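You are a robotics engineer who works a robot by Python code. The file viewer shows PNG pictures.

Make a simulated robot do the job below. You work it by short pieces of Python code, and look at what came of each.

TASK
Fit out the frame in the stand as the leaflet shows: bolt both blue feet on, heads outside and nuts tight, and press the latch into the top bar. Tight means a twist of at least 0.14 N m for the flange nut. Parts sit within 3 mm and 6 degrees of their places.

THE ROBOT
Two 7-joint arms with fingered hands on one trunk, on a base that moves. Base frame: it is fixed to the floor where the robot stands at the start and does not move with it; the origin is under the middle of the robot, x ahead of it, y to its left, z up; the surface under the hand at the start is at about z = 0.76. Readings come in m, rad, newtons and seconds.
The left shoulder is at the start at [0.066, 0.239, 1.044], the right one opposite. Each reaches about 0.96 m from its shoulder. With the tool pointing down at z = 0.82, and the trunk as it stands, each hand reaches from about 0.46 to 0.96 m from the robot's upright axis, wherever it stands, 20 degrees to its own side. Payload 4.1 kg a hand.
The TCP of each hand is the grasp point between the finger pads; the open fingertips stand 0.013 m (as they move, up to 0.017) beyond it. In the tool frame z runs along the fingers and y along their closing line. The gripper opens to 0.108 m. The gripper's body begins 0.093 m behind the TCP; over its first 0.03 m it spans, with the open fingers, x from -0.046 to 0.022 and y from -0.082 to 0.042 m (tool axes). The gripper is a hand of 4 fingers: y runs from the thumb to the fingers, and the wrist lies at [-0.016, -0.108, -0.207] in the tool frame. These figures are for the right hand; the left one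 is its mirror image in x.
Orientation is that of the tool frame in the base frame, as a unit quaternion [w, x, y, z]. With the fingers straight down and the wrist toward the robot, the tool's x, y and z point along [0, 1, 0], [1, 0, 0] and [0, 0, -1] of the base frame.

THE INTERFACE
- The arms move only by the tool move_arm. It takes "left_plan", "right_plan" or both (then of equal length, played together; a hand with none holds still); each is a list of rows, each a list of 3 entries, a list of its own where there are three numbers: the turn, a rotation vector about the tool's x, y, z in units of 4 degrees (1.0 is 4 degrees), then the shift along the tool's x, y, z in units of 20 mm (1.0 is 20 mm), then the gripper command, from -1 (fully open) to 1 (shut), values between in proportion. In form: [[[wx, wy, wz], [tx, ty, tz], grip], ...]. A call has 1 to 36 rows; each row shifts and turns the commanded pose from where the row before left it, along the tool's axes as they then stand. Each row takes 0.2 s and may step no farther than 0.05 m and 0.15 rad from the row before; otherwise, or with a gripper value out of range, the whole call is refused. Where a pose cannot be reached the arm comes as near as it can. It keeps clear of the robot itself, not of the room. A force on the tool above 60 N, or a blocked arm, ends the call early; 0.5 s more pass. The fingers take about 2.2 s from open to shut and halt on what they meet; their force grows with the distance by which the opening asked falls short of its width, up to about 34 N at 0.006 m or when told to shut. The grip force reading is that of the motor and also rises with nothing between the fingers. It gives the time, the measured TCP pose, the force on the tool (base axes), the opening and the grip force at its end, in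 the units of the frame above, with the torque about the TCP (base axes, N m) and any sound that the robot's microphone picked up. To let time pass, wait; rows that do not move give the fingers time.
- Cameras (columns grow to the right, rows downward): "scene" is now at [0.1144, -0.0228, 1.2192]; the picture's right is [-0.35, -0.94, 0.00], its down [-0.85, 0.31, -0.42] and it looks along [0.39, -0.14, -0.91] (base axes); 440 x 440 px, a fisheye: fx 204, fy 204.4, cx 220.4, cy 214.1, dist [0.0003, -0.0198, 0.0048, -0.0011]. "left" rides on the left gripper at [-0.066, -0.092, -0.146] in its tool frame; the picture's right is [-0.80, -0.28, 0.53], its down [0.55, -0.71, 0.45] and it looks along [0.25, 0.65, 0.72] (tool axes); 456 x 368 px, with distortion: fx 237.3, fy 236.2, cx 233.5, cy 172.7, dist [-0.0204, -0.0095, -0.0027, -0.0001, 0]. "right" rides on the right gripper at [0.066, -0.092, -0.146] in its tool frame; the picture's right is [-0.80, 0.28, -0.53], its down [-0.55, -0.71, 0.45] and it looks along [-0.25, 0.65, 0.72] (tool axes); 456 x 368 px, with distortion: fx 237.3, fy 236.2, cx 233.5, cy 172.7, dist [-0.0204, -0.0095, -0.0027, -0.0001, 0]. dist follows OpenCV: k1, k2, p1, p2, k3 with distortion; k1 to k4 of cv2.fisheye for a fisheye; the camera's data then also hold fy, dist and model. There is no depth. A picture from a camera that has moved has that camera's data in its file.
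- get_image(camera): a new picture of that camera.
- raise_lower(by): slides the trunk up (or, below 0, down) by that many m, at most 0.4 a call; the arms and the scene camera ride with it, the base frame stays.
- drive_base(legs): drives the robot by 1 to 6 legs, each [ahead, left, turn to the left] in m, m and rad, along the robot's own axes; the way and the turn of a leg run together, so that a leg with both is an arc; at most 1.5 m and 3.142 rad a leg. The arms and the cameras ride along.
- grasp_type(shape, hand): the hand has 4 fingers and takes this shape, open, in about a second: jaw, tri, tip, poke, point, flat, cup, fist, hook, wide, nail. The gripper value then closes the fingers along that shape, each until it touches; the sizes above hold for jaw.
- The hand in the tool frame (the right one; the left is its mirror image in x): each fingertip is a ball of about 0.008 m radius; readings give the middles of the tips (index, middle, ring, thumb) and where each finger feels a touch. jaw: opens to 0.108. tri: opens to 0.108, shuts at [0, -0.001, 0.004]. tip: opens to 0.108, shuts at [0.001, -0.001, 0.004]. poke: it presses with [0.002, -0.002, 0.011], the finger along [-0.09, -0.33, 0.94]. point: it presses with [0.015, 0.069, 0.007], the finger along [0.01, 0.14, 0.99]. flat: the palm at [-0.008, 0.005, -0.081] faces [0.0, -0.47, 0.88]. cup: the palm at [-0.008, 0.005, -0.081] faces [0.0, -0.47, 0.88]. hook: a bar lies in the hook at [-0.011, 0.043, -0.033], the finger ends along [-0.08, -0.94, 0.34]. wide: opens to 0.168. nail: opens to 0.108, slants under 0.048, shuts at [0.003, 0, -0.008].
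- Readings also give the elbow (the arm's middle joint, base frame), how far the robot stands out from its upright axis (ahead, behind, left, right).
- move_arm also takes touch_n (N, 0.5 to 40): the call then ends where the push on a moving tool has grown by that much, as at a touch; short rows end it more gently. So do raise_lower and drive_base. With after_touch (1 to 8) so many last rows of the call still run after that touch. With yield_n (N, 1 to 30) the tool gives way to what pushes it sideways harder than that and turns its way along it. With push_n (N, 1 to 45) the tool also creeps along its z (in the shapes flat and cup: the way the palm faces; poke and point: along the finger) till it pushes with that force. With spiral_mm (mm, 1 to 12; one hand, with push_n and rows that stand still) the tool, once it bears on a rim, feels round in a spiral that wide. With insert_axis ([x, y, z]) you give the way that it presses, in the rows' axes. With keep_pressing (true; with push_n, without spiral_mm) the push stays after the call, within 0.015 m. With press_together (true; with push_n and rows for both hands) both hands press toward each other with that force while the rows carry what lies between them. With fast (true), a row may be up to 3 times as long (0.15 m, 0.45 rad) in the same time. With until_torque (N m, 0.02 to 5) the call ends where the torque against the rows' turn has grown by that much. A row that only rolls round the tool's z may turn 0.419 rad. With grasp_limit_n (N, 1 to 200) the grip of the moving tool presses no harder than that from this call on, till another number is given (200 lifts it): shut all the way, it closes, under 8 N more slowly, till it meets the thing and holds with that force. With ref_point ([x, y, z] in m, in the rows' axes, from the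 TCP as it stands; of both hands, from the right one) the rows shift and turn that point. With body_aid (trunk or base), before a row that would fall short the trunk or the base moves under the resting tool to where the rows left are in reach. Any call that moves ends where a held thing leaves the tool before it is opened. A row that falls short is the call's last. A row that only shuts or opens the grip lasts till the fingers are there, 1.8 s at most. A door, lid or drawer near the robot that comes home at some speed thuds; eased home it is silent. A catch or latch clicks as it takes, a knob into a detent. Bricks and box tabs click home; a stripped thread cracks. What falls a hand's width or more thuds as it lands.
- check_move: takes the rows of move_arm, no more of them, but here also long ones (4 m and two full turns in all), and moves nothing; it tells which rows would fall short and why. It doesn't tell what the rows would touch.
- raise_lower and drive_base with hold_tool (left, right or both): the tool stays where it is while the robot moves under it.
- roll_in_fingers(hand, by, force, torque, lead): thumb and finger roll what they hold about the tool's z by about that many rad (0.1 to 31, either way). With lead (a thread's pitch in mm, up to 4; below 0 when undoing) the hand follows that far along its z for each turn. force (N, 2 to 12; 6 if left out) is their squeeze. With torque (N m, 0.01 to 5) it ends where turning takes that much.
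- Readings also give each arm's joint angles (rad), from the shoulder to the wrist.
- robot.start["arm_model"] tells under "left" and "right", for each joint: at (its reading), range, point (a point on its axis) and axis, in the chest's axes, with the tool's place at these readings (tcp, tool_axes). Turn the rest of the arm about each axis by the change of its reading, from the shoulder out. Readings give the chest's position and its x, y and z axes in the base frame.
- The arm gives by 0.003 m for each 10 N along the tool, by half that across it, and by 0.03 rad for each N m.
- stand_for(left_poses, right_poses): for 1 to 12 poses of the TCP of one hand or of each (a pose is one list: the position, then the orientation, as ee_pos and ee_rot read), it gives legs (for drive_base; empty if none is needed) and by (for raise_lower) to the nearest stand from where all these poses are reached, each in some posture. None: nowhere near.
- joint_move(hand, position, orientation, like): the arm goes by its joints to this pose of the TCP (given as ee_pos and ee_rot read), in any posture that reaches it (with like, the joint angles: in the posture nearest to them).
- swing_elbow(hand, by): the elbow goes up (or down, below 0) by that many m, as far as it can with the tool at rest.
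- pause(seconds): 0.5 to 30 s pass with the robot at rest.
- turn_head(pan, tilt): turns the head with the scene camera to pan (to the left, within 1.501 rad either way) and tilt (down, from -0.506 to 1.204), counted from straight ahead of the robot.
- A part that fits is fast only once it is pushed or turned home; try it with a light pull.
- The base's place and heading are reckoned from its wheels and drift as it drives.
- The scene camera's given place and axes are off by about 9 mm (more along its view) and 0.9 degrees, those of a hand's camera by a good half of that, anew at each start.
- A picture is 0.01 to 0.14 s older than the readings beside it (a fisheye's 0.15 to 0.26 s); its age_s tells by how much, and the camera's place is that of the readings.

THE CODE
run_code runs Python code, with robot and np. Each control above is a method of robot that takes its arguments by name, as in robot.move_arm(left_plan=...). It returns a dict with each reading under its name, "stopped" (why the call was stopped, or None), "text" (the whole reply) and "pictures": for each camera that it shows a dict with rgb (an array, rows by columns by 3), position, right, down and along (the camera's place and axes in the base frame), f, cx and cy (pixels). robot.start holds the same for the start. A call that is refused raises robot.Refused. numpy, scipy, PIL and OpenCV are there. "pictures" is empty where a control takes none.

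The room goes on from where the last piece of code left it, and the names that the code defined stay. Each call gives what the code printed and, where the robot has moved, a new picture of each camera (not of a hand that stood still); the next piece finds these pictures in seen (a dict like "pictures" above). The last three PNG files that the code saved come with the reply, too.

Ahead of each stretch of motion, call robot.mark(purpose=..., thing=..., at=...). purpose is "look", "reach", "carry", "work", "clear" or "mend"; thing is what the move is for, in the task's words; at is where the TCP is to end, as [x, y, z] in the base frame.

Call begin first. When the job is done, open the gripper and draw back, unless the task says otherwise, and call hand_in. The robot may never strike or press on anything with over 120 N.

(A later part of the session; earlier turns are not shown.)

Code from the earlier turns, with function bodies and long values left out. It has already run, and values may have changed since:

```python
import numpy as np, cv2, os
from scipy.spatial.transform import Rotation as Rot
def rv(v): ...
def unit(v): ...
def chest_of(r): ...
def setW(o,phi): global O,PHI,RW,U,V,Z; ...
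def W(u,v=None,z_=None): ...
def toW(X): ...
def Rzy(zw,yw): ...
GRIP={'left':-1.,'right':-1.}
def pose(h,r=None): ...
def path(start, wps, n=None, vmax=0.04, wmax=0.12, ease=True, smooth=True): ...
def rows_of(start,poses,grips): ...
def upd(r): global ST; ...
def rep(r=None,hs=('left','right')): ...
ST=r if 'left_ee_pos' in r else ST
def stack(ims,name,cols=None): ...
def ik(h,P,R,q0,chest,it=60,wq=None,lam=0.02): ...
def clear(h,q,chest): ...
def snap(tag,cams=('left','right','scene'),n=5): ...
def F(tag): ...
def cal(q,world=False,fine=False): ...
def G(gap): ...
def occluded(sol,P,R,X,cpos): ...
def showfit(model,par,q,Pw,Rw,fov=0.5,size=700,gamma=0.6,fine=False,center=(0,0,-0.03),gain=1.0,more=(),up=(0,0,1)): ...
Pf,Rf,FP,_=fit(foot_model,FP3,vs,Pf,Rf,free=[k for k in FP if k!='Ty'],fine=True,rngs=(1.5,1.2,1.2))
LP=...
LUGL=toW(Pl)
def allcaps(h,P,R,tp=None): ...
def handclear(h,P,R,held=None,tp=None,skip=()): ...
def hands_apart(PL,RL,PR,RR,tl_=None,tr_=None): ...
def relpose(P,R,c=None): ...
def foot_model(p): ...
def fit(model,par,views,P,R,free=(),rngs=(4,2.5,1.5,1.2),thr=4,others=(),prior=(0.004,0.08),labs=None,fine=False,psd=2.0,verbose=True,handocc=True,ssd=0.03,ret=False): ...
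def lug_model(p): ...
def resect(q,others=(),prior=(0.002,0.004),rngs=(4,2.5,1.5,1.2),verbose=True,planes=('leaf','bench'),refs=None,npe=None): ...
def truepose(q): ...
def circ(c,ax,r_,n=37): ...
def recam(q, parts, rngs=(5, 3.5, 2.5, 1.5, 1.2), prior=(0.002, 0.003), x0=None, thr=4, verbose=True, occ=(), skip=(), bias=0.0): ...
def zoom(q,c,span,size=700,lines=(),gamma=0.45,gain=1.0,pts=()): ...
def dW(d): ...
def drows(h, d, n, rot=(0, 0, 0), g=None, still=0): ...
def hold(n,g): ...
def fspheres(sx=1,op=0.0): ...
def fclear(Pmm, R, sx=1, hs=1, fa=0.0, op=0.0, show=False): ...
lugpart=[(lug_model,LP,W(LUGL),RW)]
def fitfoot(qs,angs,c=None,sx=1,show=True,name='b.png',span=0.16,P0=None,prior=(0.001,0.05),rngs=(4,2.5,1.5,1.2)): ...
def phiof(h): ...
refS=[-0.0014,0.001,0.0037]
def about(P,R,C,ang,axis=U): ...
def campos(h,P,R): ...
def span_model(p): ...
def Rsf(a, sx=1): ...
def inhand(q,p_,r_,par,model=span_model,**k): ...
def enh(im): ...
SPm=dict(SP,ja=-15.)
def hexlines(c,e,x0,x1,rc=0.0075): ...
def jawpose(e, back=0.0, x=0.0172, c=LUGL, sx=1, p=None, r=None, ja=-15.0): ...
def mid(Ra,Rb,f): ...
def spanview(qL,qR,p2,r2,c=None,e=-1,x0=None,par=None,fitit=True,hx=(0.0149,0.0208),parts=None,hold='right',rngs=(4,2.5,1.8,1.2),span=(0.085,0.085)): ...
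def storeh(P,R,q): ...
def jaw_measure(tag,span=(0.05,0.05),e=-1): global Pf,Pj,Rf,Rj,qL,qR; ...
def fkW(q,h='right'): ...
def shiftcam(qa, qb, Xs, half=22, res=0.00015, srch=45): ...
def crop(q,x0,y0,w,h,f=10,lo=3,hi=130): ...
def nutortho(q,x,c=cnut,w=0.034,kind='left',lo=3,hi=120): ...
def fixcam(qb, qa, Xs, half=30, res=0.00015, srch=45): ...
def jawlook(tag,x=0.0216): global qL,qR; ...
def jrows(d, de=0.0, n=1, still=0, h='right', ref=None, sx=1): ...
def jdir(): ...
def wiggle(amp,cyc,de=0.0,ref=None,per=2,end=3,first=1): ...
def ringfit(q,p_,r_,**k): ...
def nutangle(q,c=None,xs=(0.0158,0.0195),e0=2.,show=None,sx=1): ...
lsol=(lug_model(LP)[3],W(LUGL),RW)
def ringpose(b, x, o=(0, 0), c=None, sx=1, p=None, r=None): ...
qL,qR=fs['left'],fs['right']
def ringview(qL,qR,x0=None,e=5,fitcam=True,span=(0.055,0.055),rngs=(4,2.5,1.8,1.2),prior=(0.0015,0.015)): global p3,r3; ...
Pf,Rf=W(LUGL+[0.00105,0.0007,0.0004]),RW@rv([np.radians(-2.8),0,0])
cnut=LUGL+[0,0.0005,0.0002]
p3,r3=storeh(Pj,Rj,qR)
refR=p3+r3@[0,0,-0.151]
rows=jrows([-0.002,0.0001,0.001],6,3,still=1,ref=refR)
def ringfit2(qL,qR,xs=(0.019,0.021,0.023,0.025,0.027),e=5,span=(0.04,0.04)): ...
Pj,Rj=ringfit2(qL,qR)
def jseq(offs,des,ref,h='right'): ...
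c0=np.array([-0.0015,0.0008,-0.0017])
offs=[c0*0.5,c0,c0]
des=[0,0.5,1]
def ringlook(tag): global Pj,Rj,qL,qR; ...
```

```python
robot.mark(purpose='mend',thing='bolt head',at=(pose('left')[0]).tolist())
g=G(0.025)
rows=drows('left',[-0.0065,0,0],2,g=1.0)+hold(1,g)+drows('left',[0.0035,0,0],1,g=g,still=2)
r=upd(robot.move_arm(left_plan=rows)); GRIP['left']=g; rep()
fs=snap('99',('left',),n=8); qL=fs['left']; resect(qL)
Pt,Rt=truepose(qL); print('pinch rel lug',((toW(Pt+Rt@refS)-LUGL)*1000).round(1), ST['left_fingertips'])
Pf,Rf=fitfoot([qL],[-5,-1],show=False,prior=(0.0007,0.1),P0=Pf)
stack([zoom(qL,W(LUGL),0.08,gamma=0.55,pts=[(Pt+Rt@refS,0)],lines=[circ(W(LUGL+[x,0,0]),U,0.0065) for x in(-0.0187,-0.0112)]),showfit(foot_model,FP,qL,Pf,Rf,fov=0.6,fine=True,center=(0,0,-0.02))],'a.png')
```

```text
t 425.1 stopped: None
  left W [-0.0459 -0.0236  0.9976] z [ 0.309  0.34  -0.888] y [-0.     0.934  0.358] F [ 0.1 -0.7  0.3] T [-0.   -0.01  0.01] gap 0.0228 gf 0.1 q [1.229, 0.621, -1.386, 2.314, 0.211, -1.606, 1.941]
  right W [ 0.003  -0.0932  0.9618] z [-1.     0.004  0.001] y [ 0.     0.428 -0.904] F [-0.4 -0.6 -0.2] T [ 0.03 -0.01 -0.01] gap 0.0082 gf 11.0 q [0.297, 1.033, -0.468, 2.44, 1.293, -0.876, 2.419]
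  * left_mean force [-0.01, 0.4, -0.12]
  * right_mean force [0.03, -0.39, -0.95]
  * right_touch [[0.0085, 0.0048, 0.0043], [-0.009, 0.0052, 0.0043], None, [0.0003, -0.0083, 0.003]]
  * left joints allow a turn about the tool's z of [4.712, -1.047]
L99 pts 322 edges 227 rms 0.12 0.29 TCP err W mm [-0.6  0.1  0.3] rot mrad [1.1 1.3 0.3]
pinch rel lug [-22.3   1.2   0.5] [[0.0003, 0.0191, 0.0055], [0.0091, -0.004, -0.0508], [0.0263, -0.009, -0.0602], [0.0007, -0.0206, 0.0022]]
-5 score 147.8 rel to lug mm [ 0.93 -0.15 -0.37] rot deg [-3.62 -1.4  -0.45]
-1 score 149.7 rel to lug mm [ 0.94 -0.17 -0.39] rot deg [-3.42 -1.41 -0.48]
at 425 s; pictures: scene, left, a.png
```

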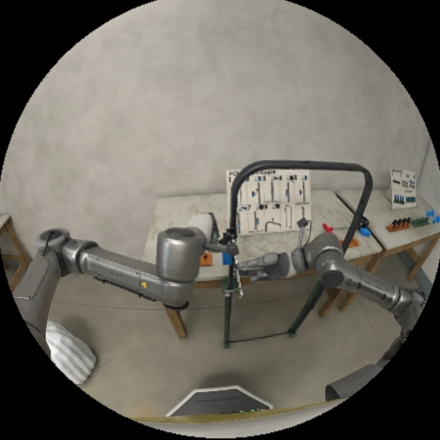

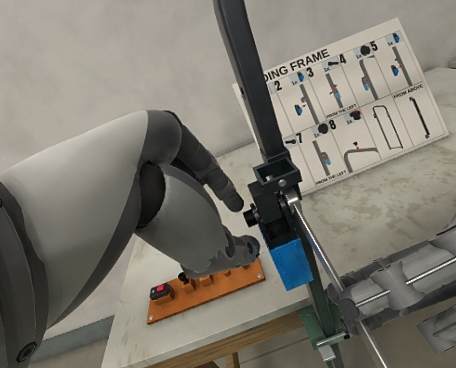

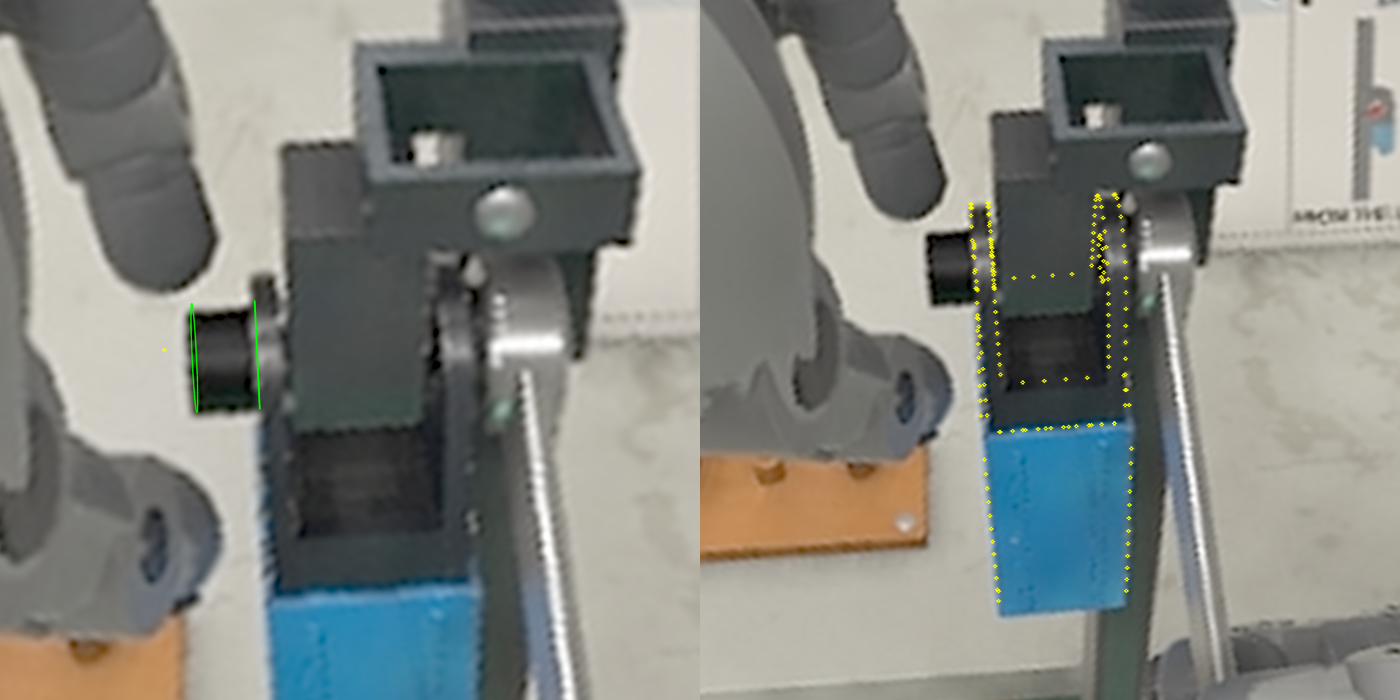

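```python
robot.mark(purpose='reach',thing='bolt head',at=(pose('left')[0]+dW([0.0055,-0.0012,-0.0008])).tolist())
rows=drows('left',[0.0033,-0.0012,-0.0008],2,still=1)+hold(1,1.0)+drows('left',[0.0028,0,0],2,g=1.0,still=3)
r=upd(robot.move_arm(left_plan=rows,grasp_limit_n=22)); GRIP['left']=1.0; rep()
fs=snap('100',('left',),n=8); qL=fs['left']; resect(qL)
Pt,Rt=truepose(qL); print('pinch rel lug',((toW(Pt+Rt@refS)-LUGL)*1000).round(1), ST['left_fingertips'])
stack([zoom(qL,W(LUGL),0.08,gamma=0.55,pts=[(Pt+Rt@refS,0)]),zoom(F('L74'),W(LUGL),0.08,gamma=0.55)],'a.png')
```

```text
t 428.2 stopped: None
  left W [-0.0415 -0.025   0.9965] z [ 0.308  0.342 -0.888] y [-0.003  0.933  0.359] F [-3.3  1.2  0. ] T [-0.06  0.01  0.01] gap 0.0077 gf 22.1 q [1.23, 0.606, -1.388, 2.309, 0.211, -1.618, 1.943]
  right W [ 0.0027 -0.0932  0.9616] z [-1.     0.002 -0.001] y [ 0.002  0.428 -0.904] F [ 0.2 -1.4 -0.7] T [ 0.03 -0.    0.  ] gap 0.008 gf 10.7 q [0.297, 1.033, -0.468, 2.44, 1.293, -0.876, 2.419]
  * left_mean force [-3.14, 0.27, -0.22]
  * left_touch [[-0.0012, 0.0083, 0.0027], None, None, [-0.0015, -0.0041, 0.0029]]
  * right_mean force [0.41, -1.11, -1.13]
  * right_touch [[0.0087, 0.0055, 0.0047], [-0.0095, 0.0046, 0.0033], None, [-0.0005, -0.0079, 0.0028]]
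  * left joints allow a turn about the tool's z of [4.712, -0.873]
L100 pts 325 edges 231 rms 0.13 0.29 TCP err W mm [-1.2 -0.1  0.6] rot mrad [-1.4  2.8 -0. ]
pinch rel lug [-18.4  -0.4  -0.3] [[-0.0005, 0.0116, 0.0044], [0.0097, -0.0026, -0.0618], [0.0264, -0.0059, -0.0705], [-0.0004, -0.0095, 0.0015]]
at 428 s; pictures: scene, left, a.png
```

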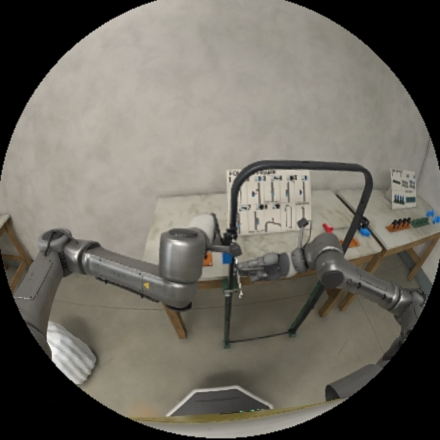

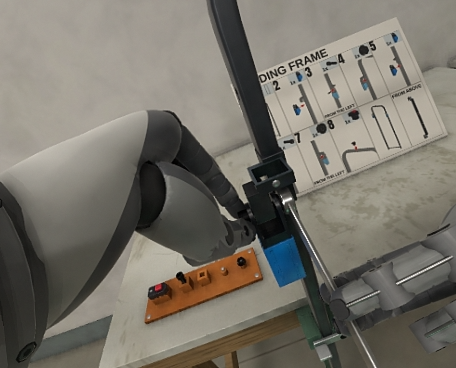

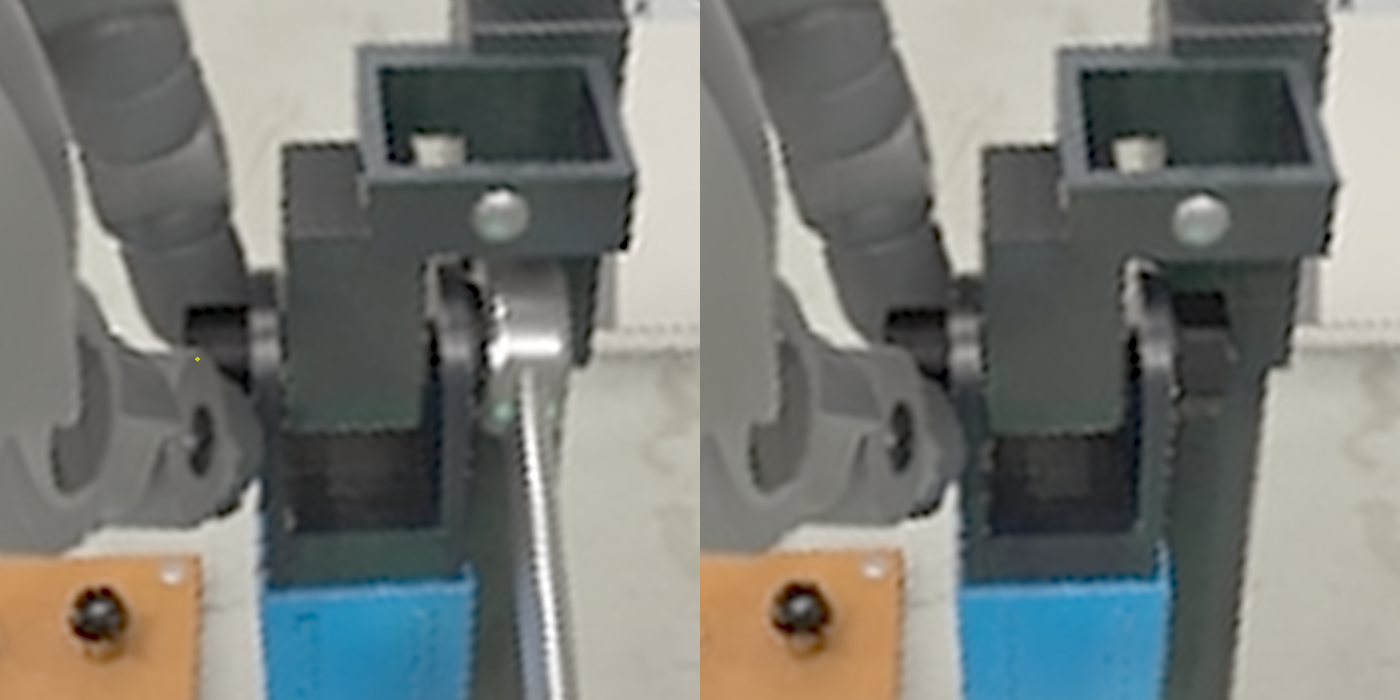

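```python
def axtq(n=3,c=None,wt=0.85,h='right',ref=None):
    A=[]
    for i in range(n):
        r=upd(robot.pause(seconds=0.5)); o=[]
        for hh in('left','right'):
            P,R=pose(hh); F_=RW.T@r[hh+'_force']; T_=RW.T@r[hh+'_torque']
            if hh==h: F_=F_+[0,0,wt]; rr_=-(RW.T@R@(refR if ref is None else ref))
            else: rr_=-(RW.T@R@(refS*[1 if hh=='left' else -1,1,1]))
            o+=[(T_+np.cross(rr_,F_))[0],*F_]
        A.append(o)
    A=np.array(A); m=A.mean(0); print('twist left',round(m[0],3),A[:,0].round(2),'right',round(m[4],3),A[:,4].round(2),'FL',m[1:4].round(1),'FR',m[5:].round(1)); return m
def footang(q,a0=None):
    global Pf,Rf
    a0=np.degrees(Rot.from_matrix(RW.T@Rf).as_rotvec()[0]) if a0 is None else a0; res_=[]
    for a in (a0-8,a0-4,a0,a0+4):
        P_,R_,_,ob=fit(foot_model,FP,[(q,None)],W(LUGL+[0.0009,0,-0.0003]),RW@rv([np.radians(a),0,0]),fine=True,others=[lsol],rngs=(4,2.5,1.5,1.2),prior=(0.0006,0.1),verbose=False,ssd=0.004)
        res_.append((float(np.sum(ob[0][3])),P_,R_))
    sc,Pf,Rf=max(res_,key=lambda x:x[0]); print(round(sc),end=' '); relpose(Pf,Rf)
robot.mark(purpose='work',thing='left nut',at=(pose('right')[0]+dW([0,-0.004,0.013])).tolist())
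rr=jrows([-0.0015,-0.0008,0.0],0,1,ref=refR)+jrows([0,0,0],10,5,still=1,ref=refR)
rl=drows('left',[0.0015,0,0],1)+hold(6,1.0)
r=upd(robot.move_arm(left_plan=rl,right_plan=rr)); rep(); axtq(3)
fs=snap('101',('left','right'),n=6); qL,qR=fs['left'],fs['right']; resect(qL,verbose=False); footang(qL)
stack([zoom(qL,W(LUGL+[0,0,-0.015]),0.1,gamma=0.55),crop(qR,100,130,70,70)],'a.png')
```

```text
t 430.1 stopped: None
  left W [-0.0413 -0.0242  0.9983] z [ 0.306  0.343 -0.888] y [-0.004  0.933  0.359] F [-4.5  0.8 -0.1] T [-0.09  0.    0.03] gap 0.0073 gf 21.8 q [1.232, 0.604, -1.386, 2.309, 0.215, -1.62, 1.943]
  right W [ 0.0026 -0.0983  0.9759] z [-1.     0.006 -0.002] y [ 0.004  0.266 -0.964] F [ 0.  -1.  -2.5] T [ 0.03 -0.04  0.02] gap 0.008 gf 10.6 q [0.367, 1.072, -0.447, 2.44, 1.457, -0.946, 2.534]
  * left_touch [[-0.0009, 0.0083, 0.0032], None, None, [-0.0009, -0.0041, 0.0042]]
  * right_touch [[0.0093, 0.0049, 0.0036], [-0.0097, 0.0045, 0.004], None, [-0.0001, -0.0082, 0.0025]]
  * left joints allow a turn about the tool's z of [4.712, -0.873]
  * right joints allow a turn about the tool's z of [1.571, -6.283]
Traceback (most recent call last):
  File "code230", line 22, in <module>
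    r=upd(robot.move_arm(left_plan=rl,right_plan=rr)); rep(); axtq(3)
                                                              ~~~~^^^
  File "code230", line 8, in axtq
    else: rr_=-(RW.T@R@(refS*[1 if hh=='left' else -1,1,1]))
                        ~~~~^~~~~~~~~~~~~~~~~~~~~~~~~~~~~~
TypeError: can't multiply sequence by non-int of type 'list'
at 431 s; pictures: scene, right
```

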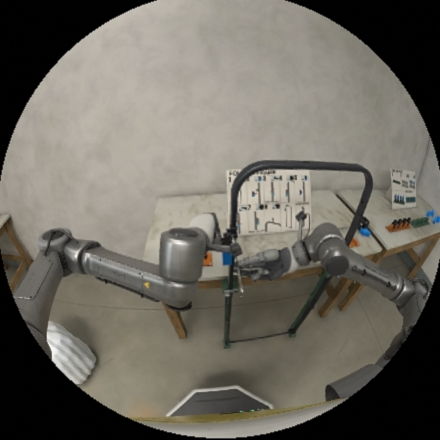

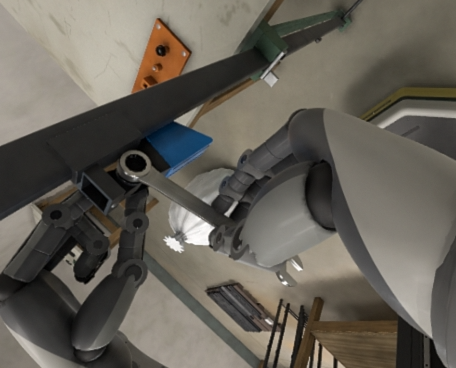

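```python
refS=np.array(refS,float)
axtq(4)
fs=snap('101',('left','right'),n=6); qL,qR=fs['left'],fs['right']; resect(qL,verbose=False); footang(qL)
stack([zoom(qL,W(LUGL+[0,0,-0.015]),0.1,gamma=0.55),crop(qR,100,130,70,70)],'a.png')
```

```text
twist left -0.069 [-0.08 -0.08 -0.05 -0.07] right 0.062 [ 0.05 -0.02  0.1   0.12] FL [-4.3  1.2 -0.1] FR [ 0.1 -1.3 -1. ]
116 rel to lug mm [ 0.92 -0.33  0.39] rot deg [-6.78 -0.45  0.19]
at 433 s; pictures: scene, a.png
```

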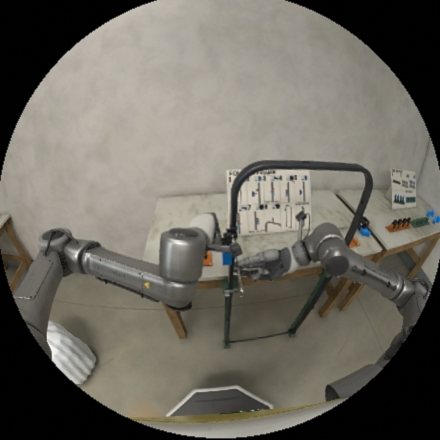

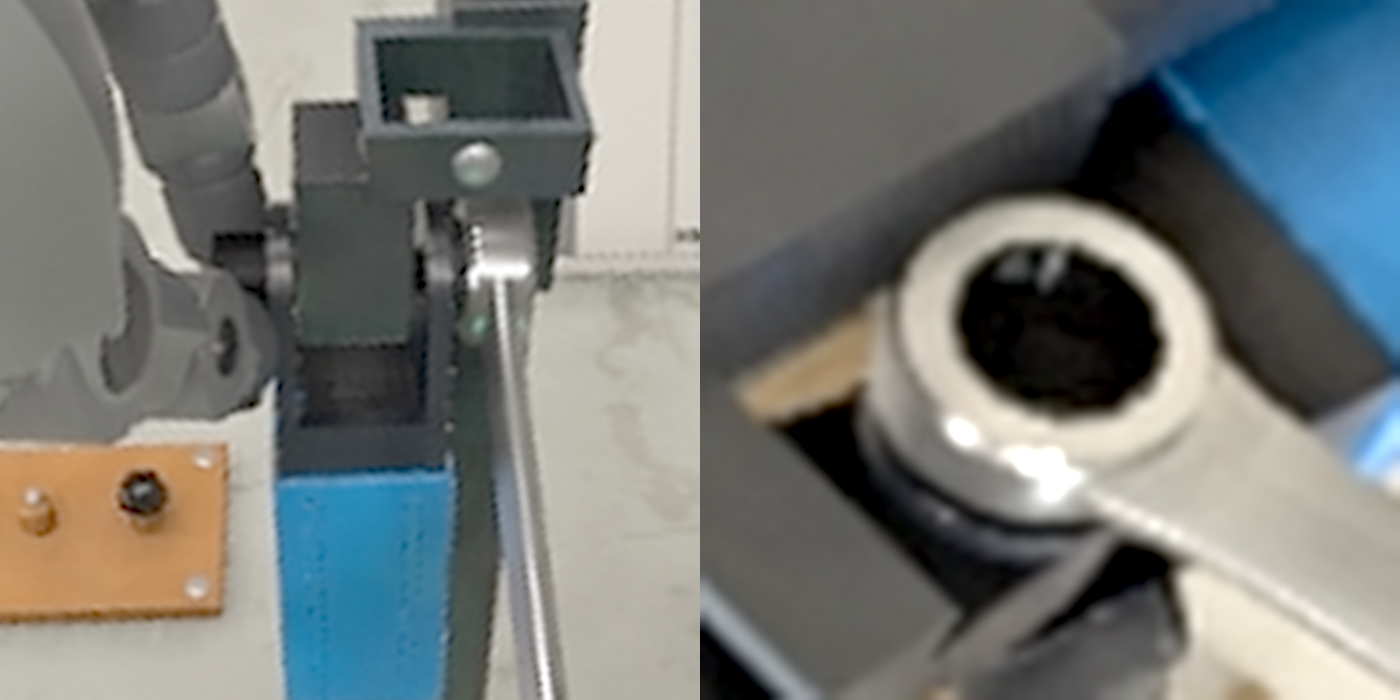

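```python
def twistboth(dr,dl,n=5,still=1):
    rr=jrows([0,0,0],dr,n,still=still,ref=refR); rl=jrows([0,0,0],-dl,n,still=still,h='left',ref=refS)
    r=upd(robot.move_arm(left_plan=rl,right_plan=rr)); rep(); return axtq(3)
def look2(tag):
    global qL,qR
    fs=snap(tag,('left','right'),n=6); qL,qR=fs['left'],fs['right']; resect(qL,verbose=False); footang(qL)
    stack([zoom(qL,W(LUGL+[0,0,-0.025]),0.12,gamma=0.55),crop(qR,100,130,70,70)],'a.png')
twistboth(8,8); look2('102')
```

```text
t 435.1 stopped: None
  left W [-0.0414 -0.0252  0.9962] z [ 0.308  0.459 -0.834] y [0.001 0.876 0.482] F [-4.5 -0.3  0.7] T [-0.11  0.01  0.02] gap 0.008 gf 22.0 q [1.22, 0.593, -1.475, 2.302, 0.014, -1.637, 1.96]
  right W [ 0.0017 -0.1008  0.9861] z [-1.     0.005  0.002] y [-0.001  0.125 -0.992] F [ 0.3 -1.  -2.3] T [ 0.03 -0.   -0.03] gap 0.0093 gf 10.8 q [0.428, 1.091, -0.433, 2.417, 1.607, -1.002, 2.611]
  * left_touch [[-0.002, 0.0077, 0.0027], None, None, [-0.0013, -0.0053, 0.0042]]
  * right_touch [[0.0089, 0.0058, 0.0044], [-0.0097, 0.0052, 0.0039], None, [0.0006, -0.0076, 0.0031]]
  * left joints allow a turn about the tool's z of [4.712, -0.524]
  * right joints allow a turn about the tool's z of [1.571, -6.283]
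twist left -0.09 [-0.11 -0.08 -0.07] right 0.128 [0.14 0.11 0.13] FL [-5.9 -0.4  0.5] FR [ 0.7 -0.1 -1.6]
111 rel to lug mm [ 0.81 -0.04 -0.01] rot deg [-3.17 -0.39  0.37]
at 437 s; pictures: scene, right, left, a.png
```

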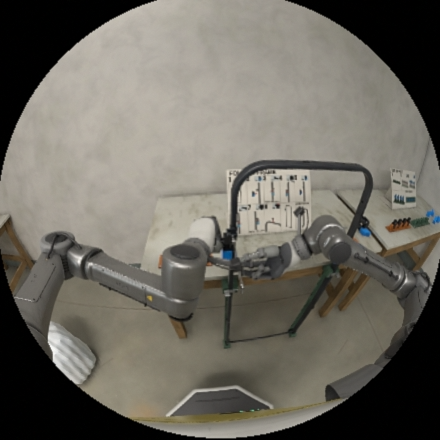

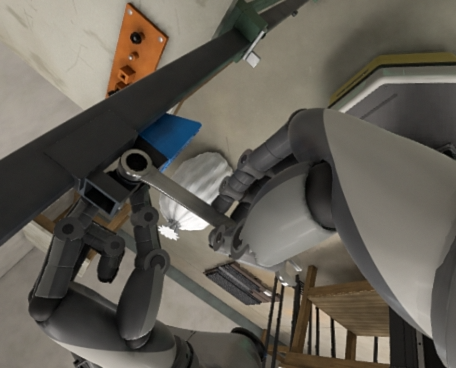

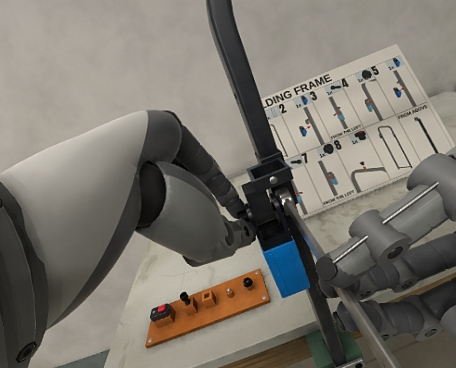

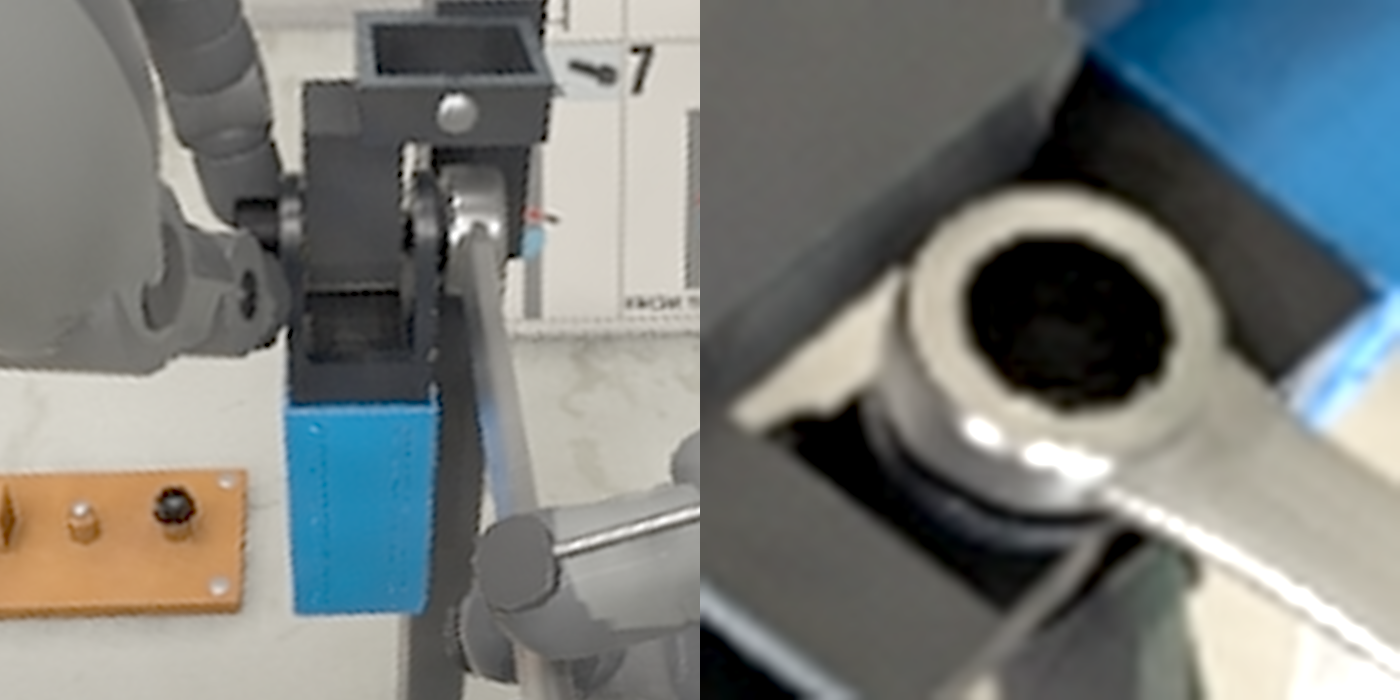

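```python
def apart(dr,dl):
    P,R=pose('right'); Q,S=pose('left'); a=about(P,R,P+R@refR,-np.radians(dr)); b=about(Q,S,Q+S@refS,np.radians(dl))
    return hands_apart(*b,*a,tl_=ST['left_fingertips'],tr_=ST['right_fingertips']),handclear('right',*a,tp=ST['right_fingertips'])
print([apart(*x) for x in ((0,0),(8,6),(16,12),(24,18))])
if apart(8,6)[0][0]>0.005: twistboth(8,6); look2('103')
```

```text
[((0.0302, 'th0-th1'), (0.0332, 'f1-footL')), ((0.0261, 'th0-th1'), (0.0355, 'f1-footL')), ((0.0238, 'th0-f1'), (0.0364, 'f1-footL')), ((0.0223, 'th0-f1'), (0.0359, 'f1-footL'))]
t 439.1 stopped: None
  left W [-0.044  -0.0223  0.9934] z [ 0.302  0.544 -0.783] y [-0.004  0.822  0.57 ] F [-7.7  8.4 -2.2] T [0.02 0.02 0.05] gap 0.0074 gf 22.5 q [1.201, 0.579, -1.538, 2.281, -0.143, -1.656, 1.962]
  right W [ 0.002  -0.1021  0.9977] z [-1.     0.011  0.001] y [-0.001 -0.012 -1.   ] F [-0.2 -1.5 -0.5] T [-0.01 -0.02  0.04] gap 0.009 gf 10.9 q [0.483, 1.107, -0.415, 2.389, 1.752, -1.056, 2.681]
  * left_touch [[-0.0047, 0.0055, 0.0], None, None, [-0.0027, -0.0051, -0.0009]]
  * right_touch [[0.0093, 0.005, 0.0038], [-0.0111, 0.005, 0.0038], None, [-0.0004, -0.0077, 0.0035]]
  * left joints allow a turn about the tool's z of [4.538, -0.873]
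  * right joints allow a turn about the tool's z of [1.396, -0.524]
twist left 0.015 [ 0.04 -0.01  0.02] right -0.018 [ 0.    0.01 -0.07] FL [-7.1  8.6 -2.2] FR [-0.2 -0.5  0.2]
135 rel to lug mm [ 0.87 -1.53  0.32] rot deg [-8.17  2.09  0.33]
at 441 s; pictures: scene, right, left, a.png
```

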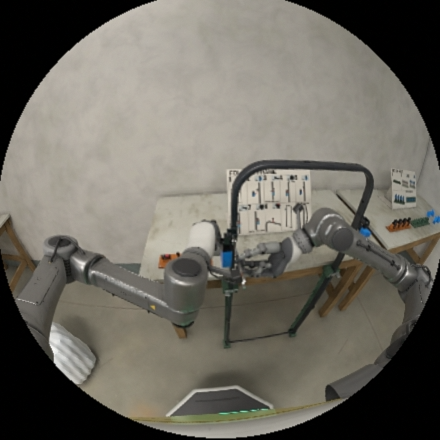

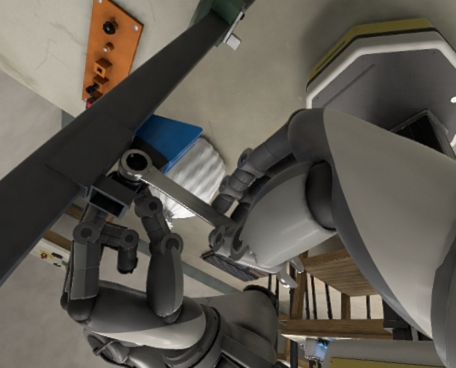

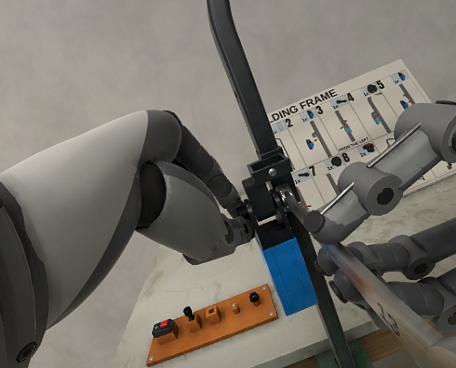

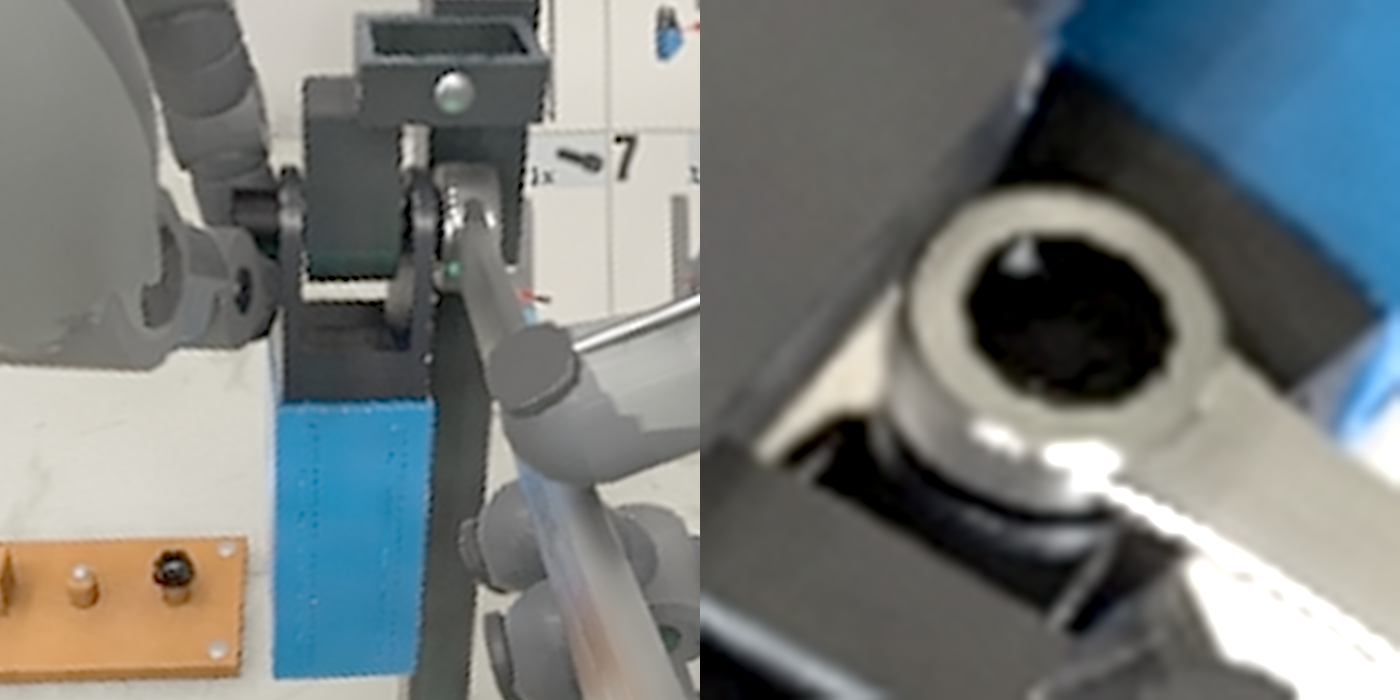

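```python
def Rblk(psi,el,roll,sx=1):
    # tool z: psi from the face normal (+v) toward the lug's inside, el below level; roll 0 = index up
    psi,el,roll=np.radians([psi,el,roll]); z_=np.array([sx*np.sin(psi)*np.cos(el),np.cos(psi)*np.cos(el),-np.sin(el)])
    return Rzy(z_,[0,0,1])@rv([0,0,roll*sx])
def blkpose(a,R,gap=0.0,zc=-0.066,c=LUGL,sx=1,xo=-0.002):
    B=rv([np.radians(a),0,0]); pt=c+B@[sx*xo,-0.0116,zc]; nrm=B@[0,1,0]
    S,N=fspheres(-sx,-3.5); X=S[:,:3]@(RW.T@R).T; k=np.argmax((X@nrm+S[:,3])*(S[:,2]>-16)); tip=(X[k]+S[k,3]*nrm)/1000
    return W(pt-tip-gap*nrm),R
ch=chest_of(ST); ql=np.array(ST['left_joint angles']); P,R=pose('right'); Cn=P+R@refR
tl0=np.array([[0.001,0.008,0.004],ST['left_fingertips'][1],ST['left_fingertips'][2],[-0.001,-0.009,0.003]])
Xs_=span_model(SPm)[0][::5]@r3.T+p3
def spanclear(h,P_,R_,tp,Pq,Rq):
    caps,nm=allcaps(h,P_,R_,tp); X=Xs_@Rq.T+Pq; o={}
    for (a,b,r_),n in zip(caps,nm):
        t=np.clip((X-a)@(b-a)/((b-a)@(b-a)),0,1); o[n]=np.linalg.norm(X-a-t[:,None]*(b-a),axis=1).min()-r_
    k=min(o,key=o.get); return round(float(o[k]),3),k
for psi,el,roll in ((45,35,0),(50,25,0),(50,25,-30),(55,35,-30),(60,20,-30),(45,45,0),(40,30,-40)):
    P_,R_=blkpose(-3,Rblk(psi,el,roll)); q,e=ik('left',P_,R_,ql,ch)
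    print((psi,el,roll),'turn',round(np.degrees(Rot.from_matrix(pose('left')[1].T@R_).magnitude())),((toW(P_)-LUGL)*1000).round(0),'cam',((toW(campos('left',P_,R_))-LUGL)*1000).round(0),q.round(2),round(e,4),clear('left',q,ch)[:2])
    print('    ',[(hands_apart(P_,R_,*about(P,R,Cn,-np.radians(d)),tl_=tl0,tr_=ST['right_fingertips']),spanclear('left',P_,R_,tl0,*about(P,R,Cn,-np.radians(d)))) for d in (0,22)],fclear((toW(P_)-LUGL)*1000,RW.T@R_,hs=-1,fa=-3,op=-3.5)['blue'])
```

```text
(45, 35, 0) turn 40 [ -8. -26. -71.] cam [ -90. -199.  -60.] [ 1.1   0.76 -1.76  2.01 -0.99 -0.95  2.17] 0.0 (np.float64(0.063), 'wr-lugL')
     [((0.0223, 'f0-f1'), (0.018, 'f0')), ((0.0308, 'f0-f1'), (0.022, 'f0'))] (0.1, 'index')
(50, 25, 0) turn 48 [ -7. -25. -72.] cam [-103. -189.  -93.] [ 1.06  0.75 -1.73  1.86 -1.34 -0.93  2.46] 0.0 (np.float64(0.064), 'wr-lugL')
     [((0.0263, 'f0-f1'), (0.025, 'f0')), ((0.0383, 'f0-f1'), (0.03, 'f0'))] (0.1, 'index')
(50, 25, -30) turn 32 [ -4. -28. -71.] cam [ -61. -210.  -52.] [ 0.92  0.65 -1.66  1.97 -1.03 -1.17  2.48] 0.0 (np.float64(0.066), 'wr-lugL')
     [((0.0417, 'f0-f1'), (0.035, 'f0')), ((0.051, 'f0-f1'), (0.035, 'f0'))] (0.1, 'index')
(55, 35, -30) turn 28 [ -5. -29. -70.] cam [ -73. -201.  -23.] [ 0.96  0.72 -1.63  2.06 -0.82 -1.01  2.33] 0.0 (np.float64(0.062), 'wr-lugL')
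     [((0.0411, 'f0-f1'), (0.027, 'f0')), ((0.0473, 'f0-f1'), (0.027, 'f0'))] (-0.5, 'index')
(60, 20, -30) turn 42 [ -5. -28. -72.] cam [ -93. -197.  -66.] [ 0.87  0.71 -1.56  1.86 -1.3  -0.91  2.77] 0.0002 (np.float64(0.064), 'wr-lugL')
     [((0.0471, 'f0-f1'), (0.037, 'f0')), ((0.0576, 'f0-f1'), (0.037, 'f0'))] (0.1, 'index')
(45, 45, 0) turn 38 [ -8. -27. -69.] cam [ -87. -196.  -28.] [ 1.15  0.78 -1.74  2.1  -0.7  -0.9   1.98] 0.0001 (np.float64(0.057), 'wr-lugL')
     [((0.0212, 'f0-f1'), (0.014, 'f0')), ((0.0248, 'f0-f1'), (0.015, 'f0'))] (0.1, 'index')
(40, 30, -40) turn 25 [ -2. -30. -70.] cam [ -13. -214.  -20.] [ 0.93  0.51 -1.67  2.05 -0.76 -1.53  2.36] 0.0 (np.float64(0.066), 'wr-lugL')
     [((0.0376, 'th0-f1'), (0.033, 'cam')), ((0.0463, 'f0-f1'), (0.037, 'f0'))] (0.1, 'index')
at 441 s; pictures: none, as the robot has not moved
```

```python
Rb=Rblk(50,30,-35); Pb_,_=blkpose(-8,Rb,gap=0.006)
P_,R_=pose('left'); g=G(0.024)
# the hand is pressed 6 mm off its aim: first take that load off
r0=drows('left',[-0.005,0.0045,-0.001],1,g=1.0)+drows('left',[-0.003,0.001,0],1,g=g)
P1=P_+dW([-0.003,0,0])
ws=[(P1+dW([-0.016,-0.004,0]),R_),(W(LUGL+[-0.04,-0.035,-0.03]),mid(R_,Rb,0.5)),(Pb_+dW([-0.015,-0.014,0.006]),mid(R_,Rb,0.9)),(Pb_,Rb)]
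ps=path((P1,R_),ws,10); gs=[g,g,G(0.012)]+[1.0]*7
print([handclear('left',*x,tp=ST['left_fingertips'],skip=('footL',)) for x in ps[::2]],[fclear((toW(a)-LUGL)*1000,RW.T@b,hs=-1,fa=-8,op=(8 if k<3 else -2))['blue'][0] for k,(a,b) in enumerate(ps)])
robot.mark(purpose='mend',thing='left foot',at=Pb_.tolist())
r=upd(robot.move_arm(left_plan=r0+rows_of((P1,R_),ps,gs)+hold(2,1.0),grasp_limit_n=10)); GRIP['left']=1.0; rep()
fs=snap('104',('left','right'),n=6); qL,qR=fs['left'],fs['right']; resect(qL); footang(qL)
Pt,Rt=truepose(qL); print(((toW(Pt)-LUGL)*1000).round(1),'aim',((toW(Pb_)-LUGL)*1000).round(1))
stack([showfit(foot_model,FP,qL,Pf,Rf,fov=0.7,fine=True,center=(0,0,-0.035)),zoom(qR,W(LUGL+[0,0,-0.035]),0.14,gamma=0.6)],'a.png')
```

```text
[(0.0117, 'th1-lugL'), (0.0188, 'f1-lugL'), (0.0249, 'f1-lugL'), (0.0291, 'f1-lugL'), (0.0231, 'f0-lugL')] [14.3, 19.5, 20.8, 19.7, 18.8, 16.6, 15.8, 18.5, 11.3, 5.1]
t 443.9 stopped: None
  left W [-0.0269 -0.0611  0.9293] z [ 0.671  0.553 -0.495] y [-0.051  0.699  0.713] F [0.5 1.5 0. ] T [0. 0. 0.] gap 0.0004 gf 10.0 q [0.918, 0.649, -1.651, 2.073, -0.871, -1.22, 2.377]
  right W [ 0.004  -0.1042  0.9975] z [-1.     0.01   0.002] y [-0.002 -0.013 -1.   ] F [-0.1  0.2 -0.4] T [0.   0.   0.03] gap 0.0105 gf 10.5 q [0.483, 1.105, -0.419, 2.386, 1.751, -1.056, 2.681]
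  * left_mean force [-0.13, 0.15, -0.02]
  * right_mean force [-0.16, 0.1, -0.65]
  * right_touch [[0.0104, 0.0057, 0.004], [-0.0085, 0.0046, 0.0037], None, [-0.0004, -0.0084, 0.0025]]
  * left joints allow a turn about the tool's z of [3.491, -1.745]
L104 pts 311 edges 154 rms 0.15 0.22 TCP err W mm [-0.4 -0.4 -0. ] rot mrad [-0.4  1.5  3.9]
99 rel to lug mm [ 2.32  0.27 -0.15] rot deg [ -3.21  -3.79 -12.32]
[ -5.5 -38.9 -65.7] aim [ -3.9 -40.6 -67.4]
at 444 s; pictures: scene, right, left, a.png
```

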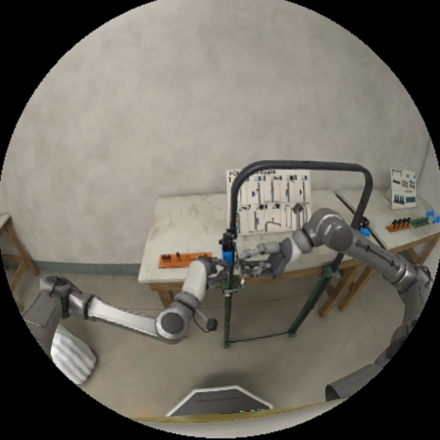

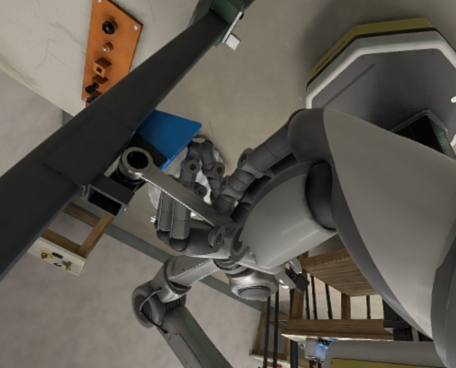

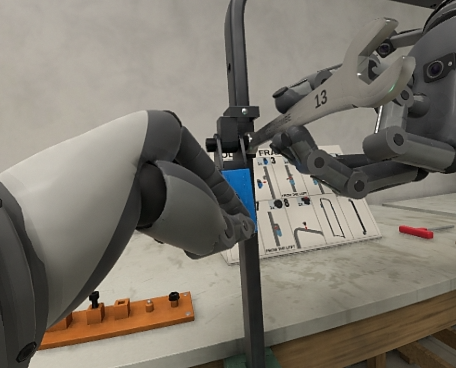

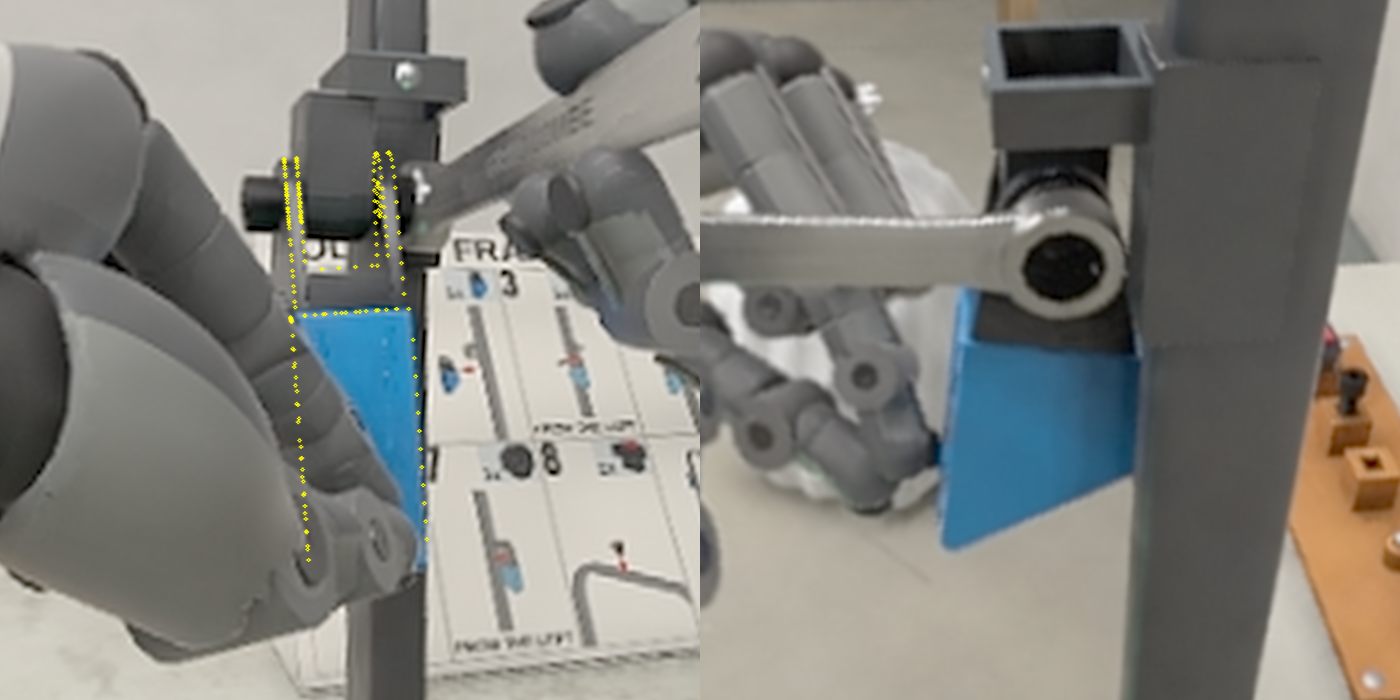

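```python
def foot2(qs,a0,c=None,sx=1,spread=(-5,0,5),others=()):
    global Pf,Rf
    c=LUGL if c is None else c; ls=(lug_model(dict(LP,sx=float(sx)))[3],W(c),RW); res_=[]
    for a in spread:
        P_,R_,_,ob=fit(foot_model,FP,[(q,None) for q in qs],W(c+[0.0005*sx,0,-0.0005]),RW@rv([np.radians(a0+a),0,0]),fine=True,others=[ls]+list(others),rngs=(4,2.5,1.5,1.2),prior=(0.0007,np.array([0.1,0.015,0.015])),verbose=False,ssd=0.004)
        res_.append((sum(float(np.sum(o[3])) for o in ob if len(o[0])),P_,R_))
    sc,Pf,Rf=max(res_,key=lambda x:x[0]); print([round(x[0]) for x in res_],end=' '); relpose(Pf,Rf,c)
def spocc():
    Pt,Rt=pose('right'); return (span_model(SPm)[3],Pt+Rt@p3,Rt@r3)
resect(qR,others=[spocc()])
foot2([qL,qR],-7,others=[spocc()])
stack([zoom(qL,W(LUGL+[0.012,0,0]),0.06,gamma=0.6,lines=hexlines(cnut,30,0.0149,0.0206)),showfit(foot_model,FP,qR,Pf,Rf,fov=0.6,fine=True,center=(0,0,-0.035))],'a.png')
```

```text
R104 pts 6 edges 133 rms 0.45 0.25 TCP err W mm [-2.   0.5 -1.1] rot mrad [-1.2 -4.2 -0.5]
[132, 122, 122] rel to lug mm [-0.31 -0.35 -2.57] rot deg [-13.34   0.26   1.97]
at 444 s; pictures: a.png
```

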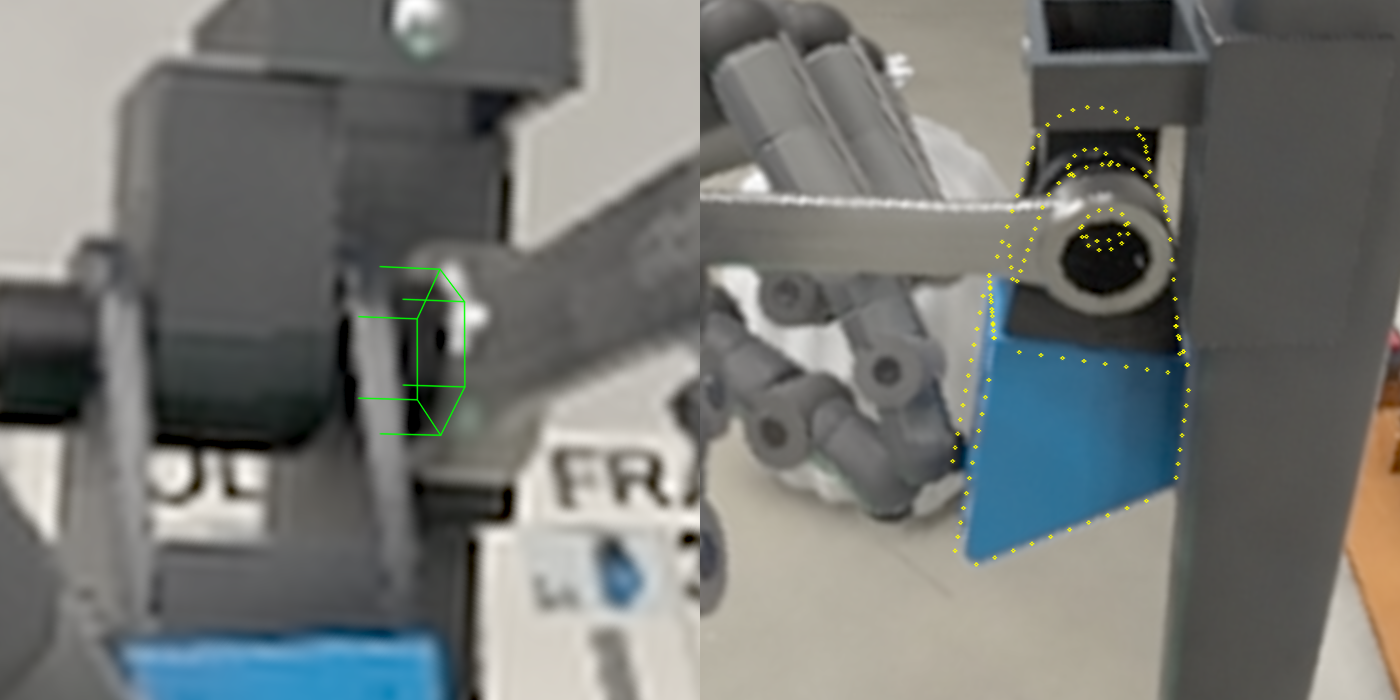

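```python
Pg,_=blkpose(-2,Rb); d=toW(Pg)-toW(Pt); print(d)
robot.mark(purpose='work',thing='left nut',at=(pose('right')[0]+dW([0,0,0.011])).tolist())
rl=drows('left',d,4)+hold(6,1.0)
rr=jrows([-0.003,0.0005,0],0,2,still=2,ref=refR)+jrows([0,0,0],6,4,still=2,ref=refR)
r=upd(robot.move_arm(left_plan=rl,right_plan=rr)); rep()
def axtq2(n=3,c=None,hs='right',wt=0.85):
    c=LUGL if c is None else c; A=[]
    for i in range(n):
        r=upd(robot.pause(seconds=0.5)); o=[]
        for hh in('left','right'):
            P,R=pose(hh); F_=RW.T@r[hh+'_force']+([0,0,wt] if hh==hs else 0); T_=RW.T@r[hh+'_torque']
            o+=[(T_+np.cross(toW(P)-c,F_))[0],*F_]
        A.append(o)
    A=np.array(A); m=A.mean(0); print('twist left',round(m[0],3),A[:,0].round(2),'right',round(m[4],3),A[:,4].round(2),'FL',m[1:4].round(1),'FR',m[5:].round(1)); return m
axtq2(3)
def look3(tag,a0=-3):
    global qL,qR
    fs=snap(tag,('left','right'),n=6); qL,qR=fs['left'],fs['right']; resect(qL,verbose=False); recam(qR,lugpart,occ=[spocc(),(foot_model(FP)[3],W(LUGL),RW@rv([np.radians(a0),0,0]))])
    foot2([qL,qR],a0,others=[spocc()],spread=(-4,0,4))
    stack([showfit(foot_model,FP,qL,Pf,Rf,fov=0.55,fine=True,center=(0,0,-0.03)),showfit(foot_model,FP,qR,Pf,Rf,fov=0.6,fine=True,center=(0,0,-0.035))],'a.png')
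look3('105')
```

```text
[ 0.0015  0.0109 -0.0051]
t 446.4 stopped: None
  left W [-0.025  -0.0514  0.925 ] z [ 0.671  0.553 -0.495] y [-0.051  0.699  0.713] F [-0.6 -1.5 -0.3] T [ 0.02 -0.   -0.01] gap 0.0004 gf 10.1 q [0.93, 0.644, -1.651, 2.035, -0.869, -1.199, 2.407]
  right W [-0.0002 -0.1022  1.0052] z [-1.     0.007 -0.   ] y [-0.001 -0.117 -0.993] F [ 0.1  2.  -1.9] T [ 0.03 -0.04 -0.01] gap 0.0105 gf 10.9 q [0.532, 1.1, -0.422, 2.351, 1.843, -1.1, 2.735]
  * left_mean force [0.01, -1.71, 0.04]
  * right_mean force [-0.26, 1.59, -2.11]
  * right_touch [[0.0092, 0.0051, 0.0045], [-0.0088, 0.005, 0.0039], None, [-0.0003, -0.0078, 0.0028]]
  * left joints allow a turn about the tool's z of [3.491, -1.745]
  * right joints allow a turn about the tool's z of [1.222, -0.524]
twist left -0.141 [-0.14 -0.1  -0.18] right 0.1 [0.08 0.11 0.11] FL [-0.2 -2.1  0.2] FR [ 0.3  1.5 -1.1]
n 90 rms 0.27 TCP err W mm [-6.   0.4 -4.4] rot mrad [ 2.6 -1.9 -1.3]
[136, 129, 134] rel to lug mm [ 0.83  0.86 -0.27] rot deg [-4.51 -0.46 -3.98]
at 448 s; pictures: scene, right, left, a.png
```

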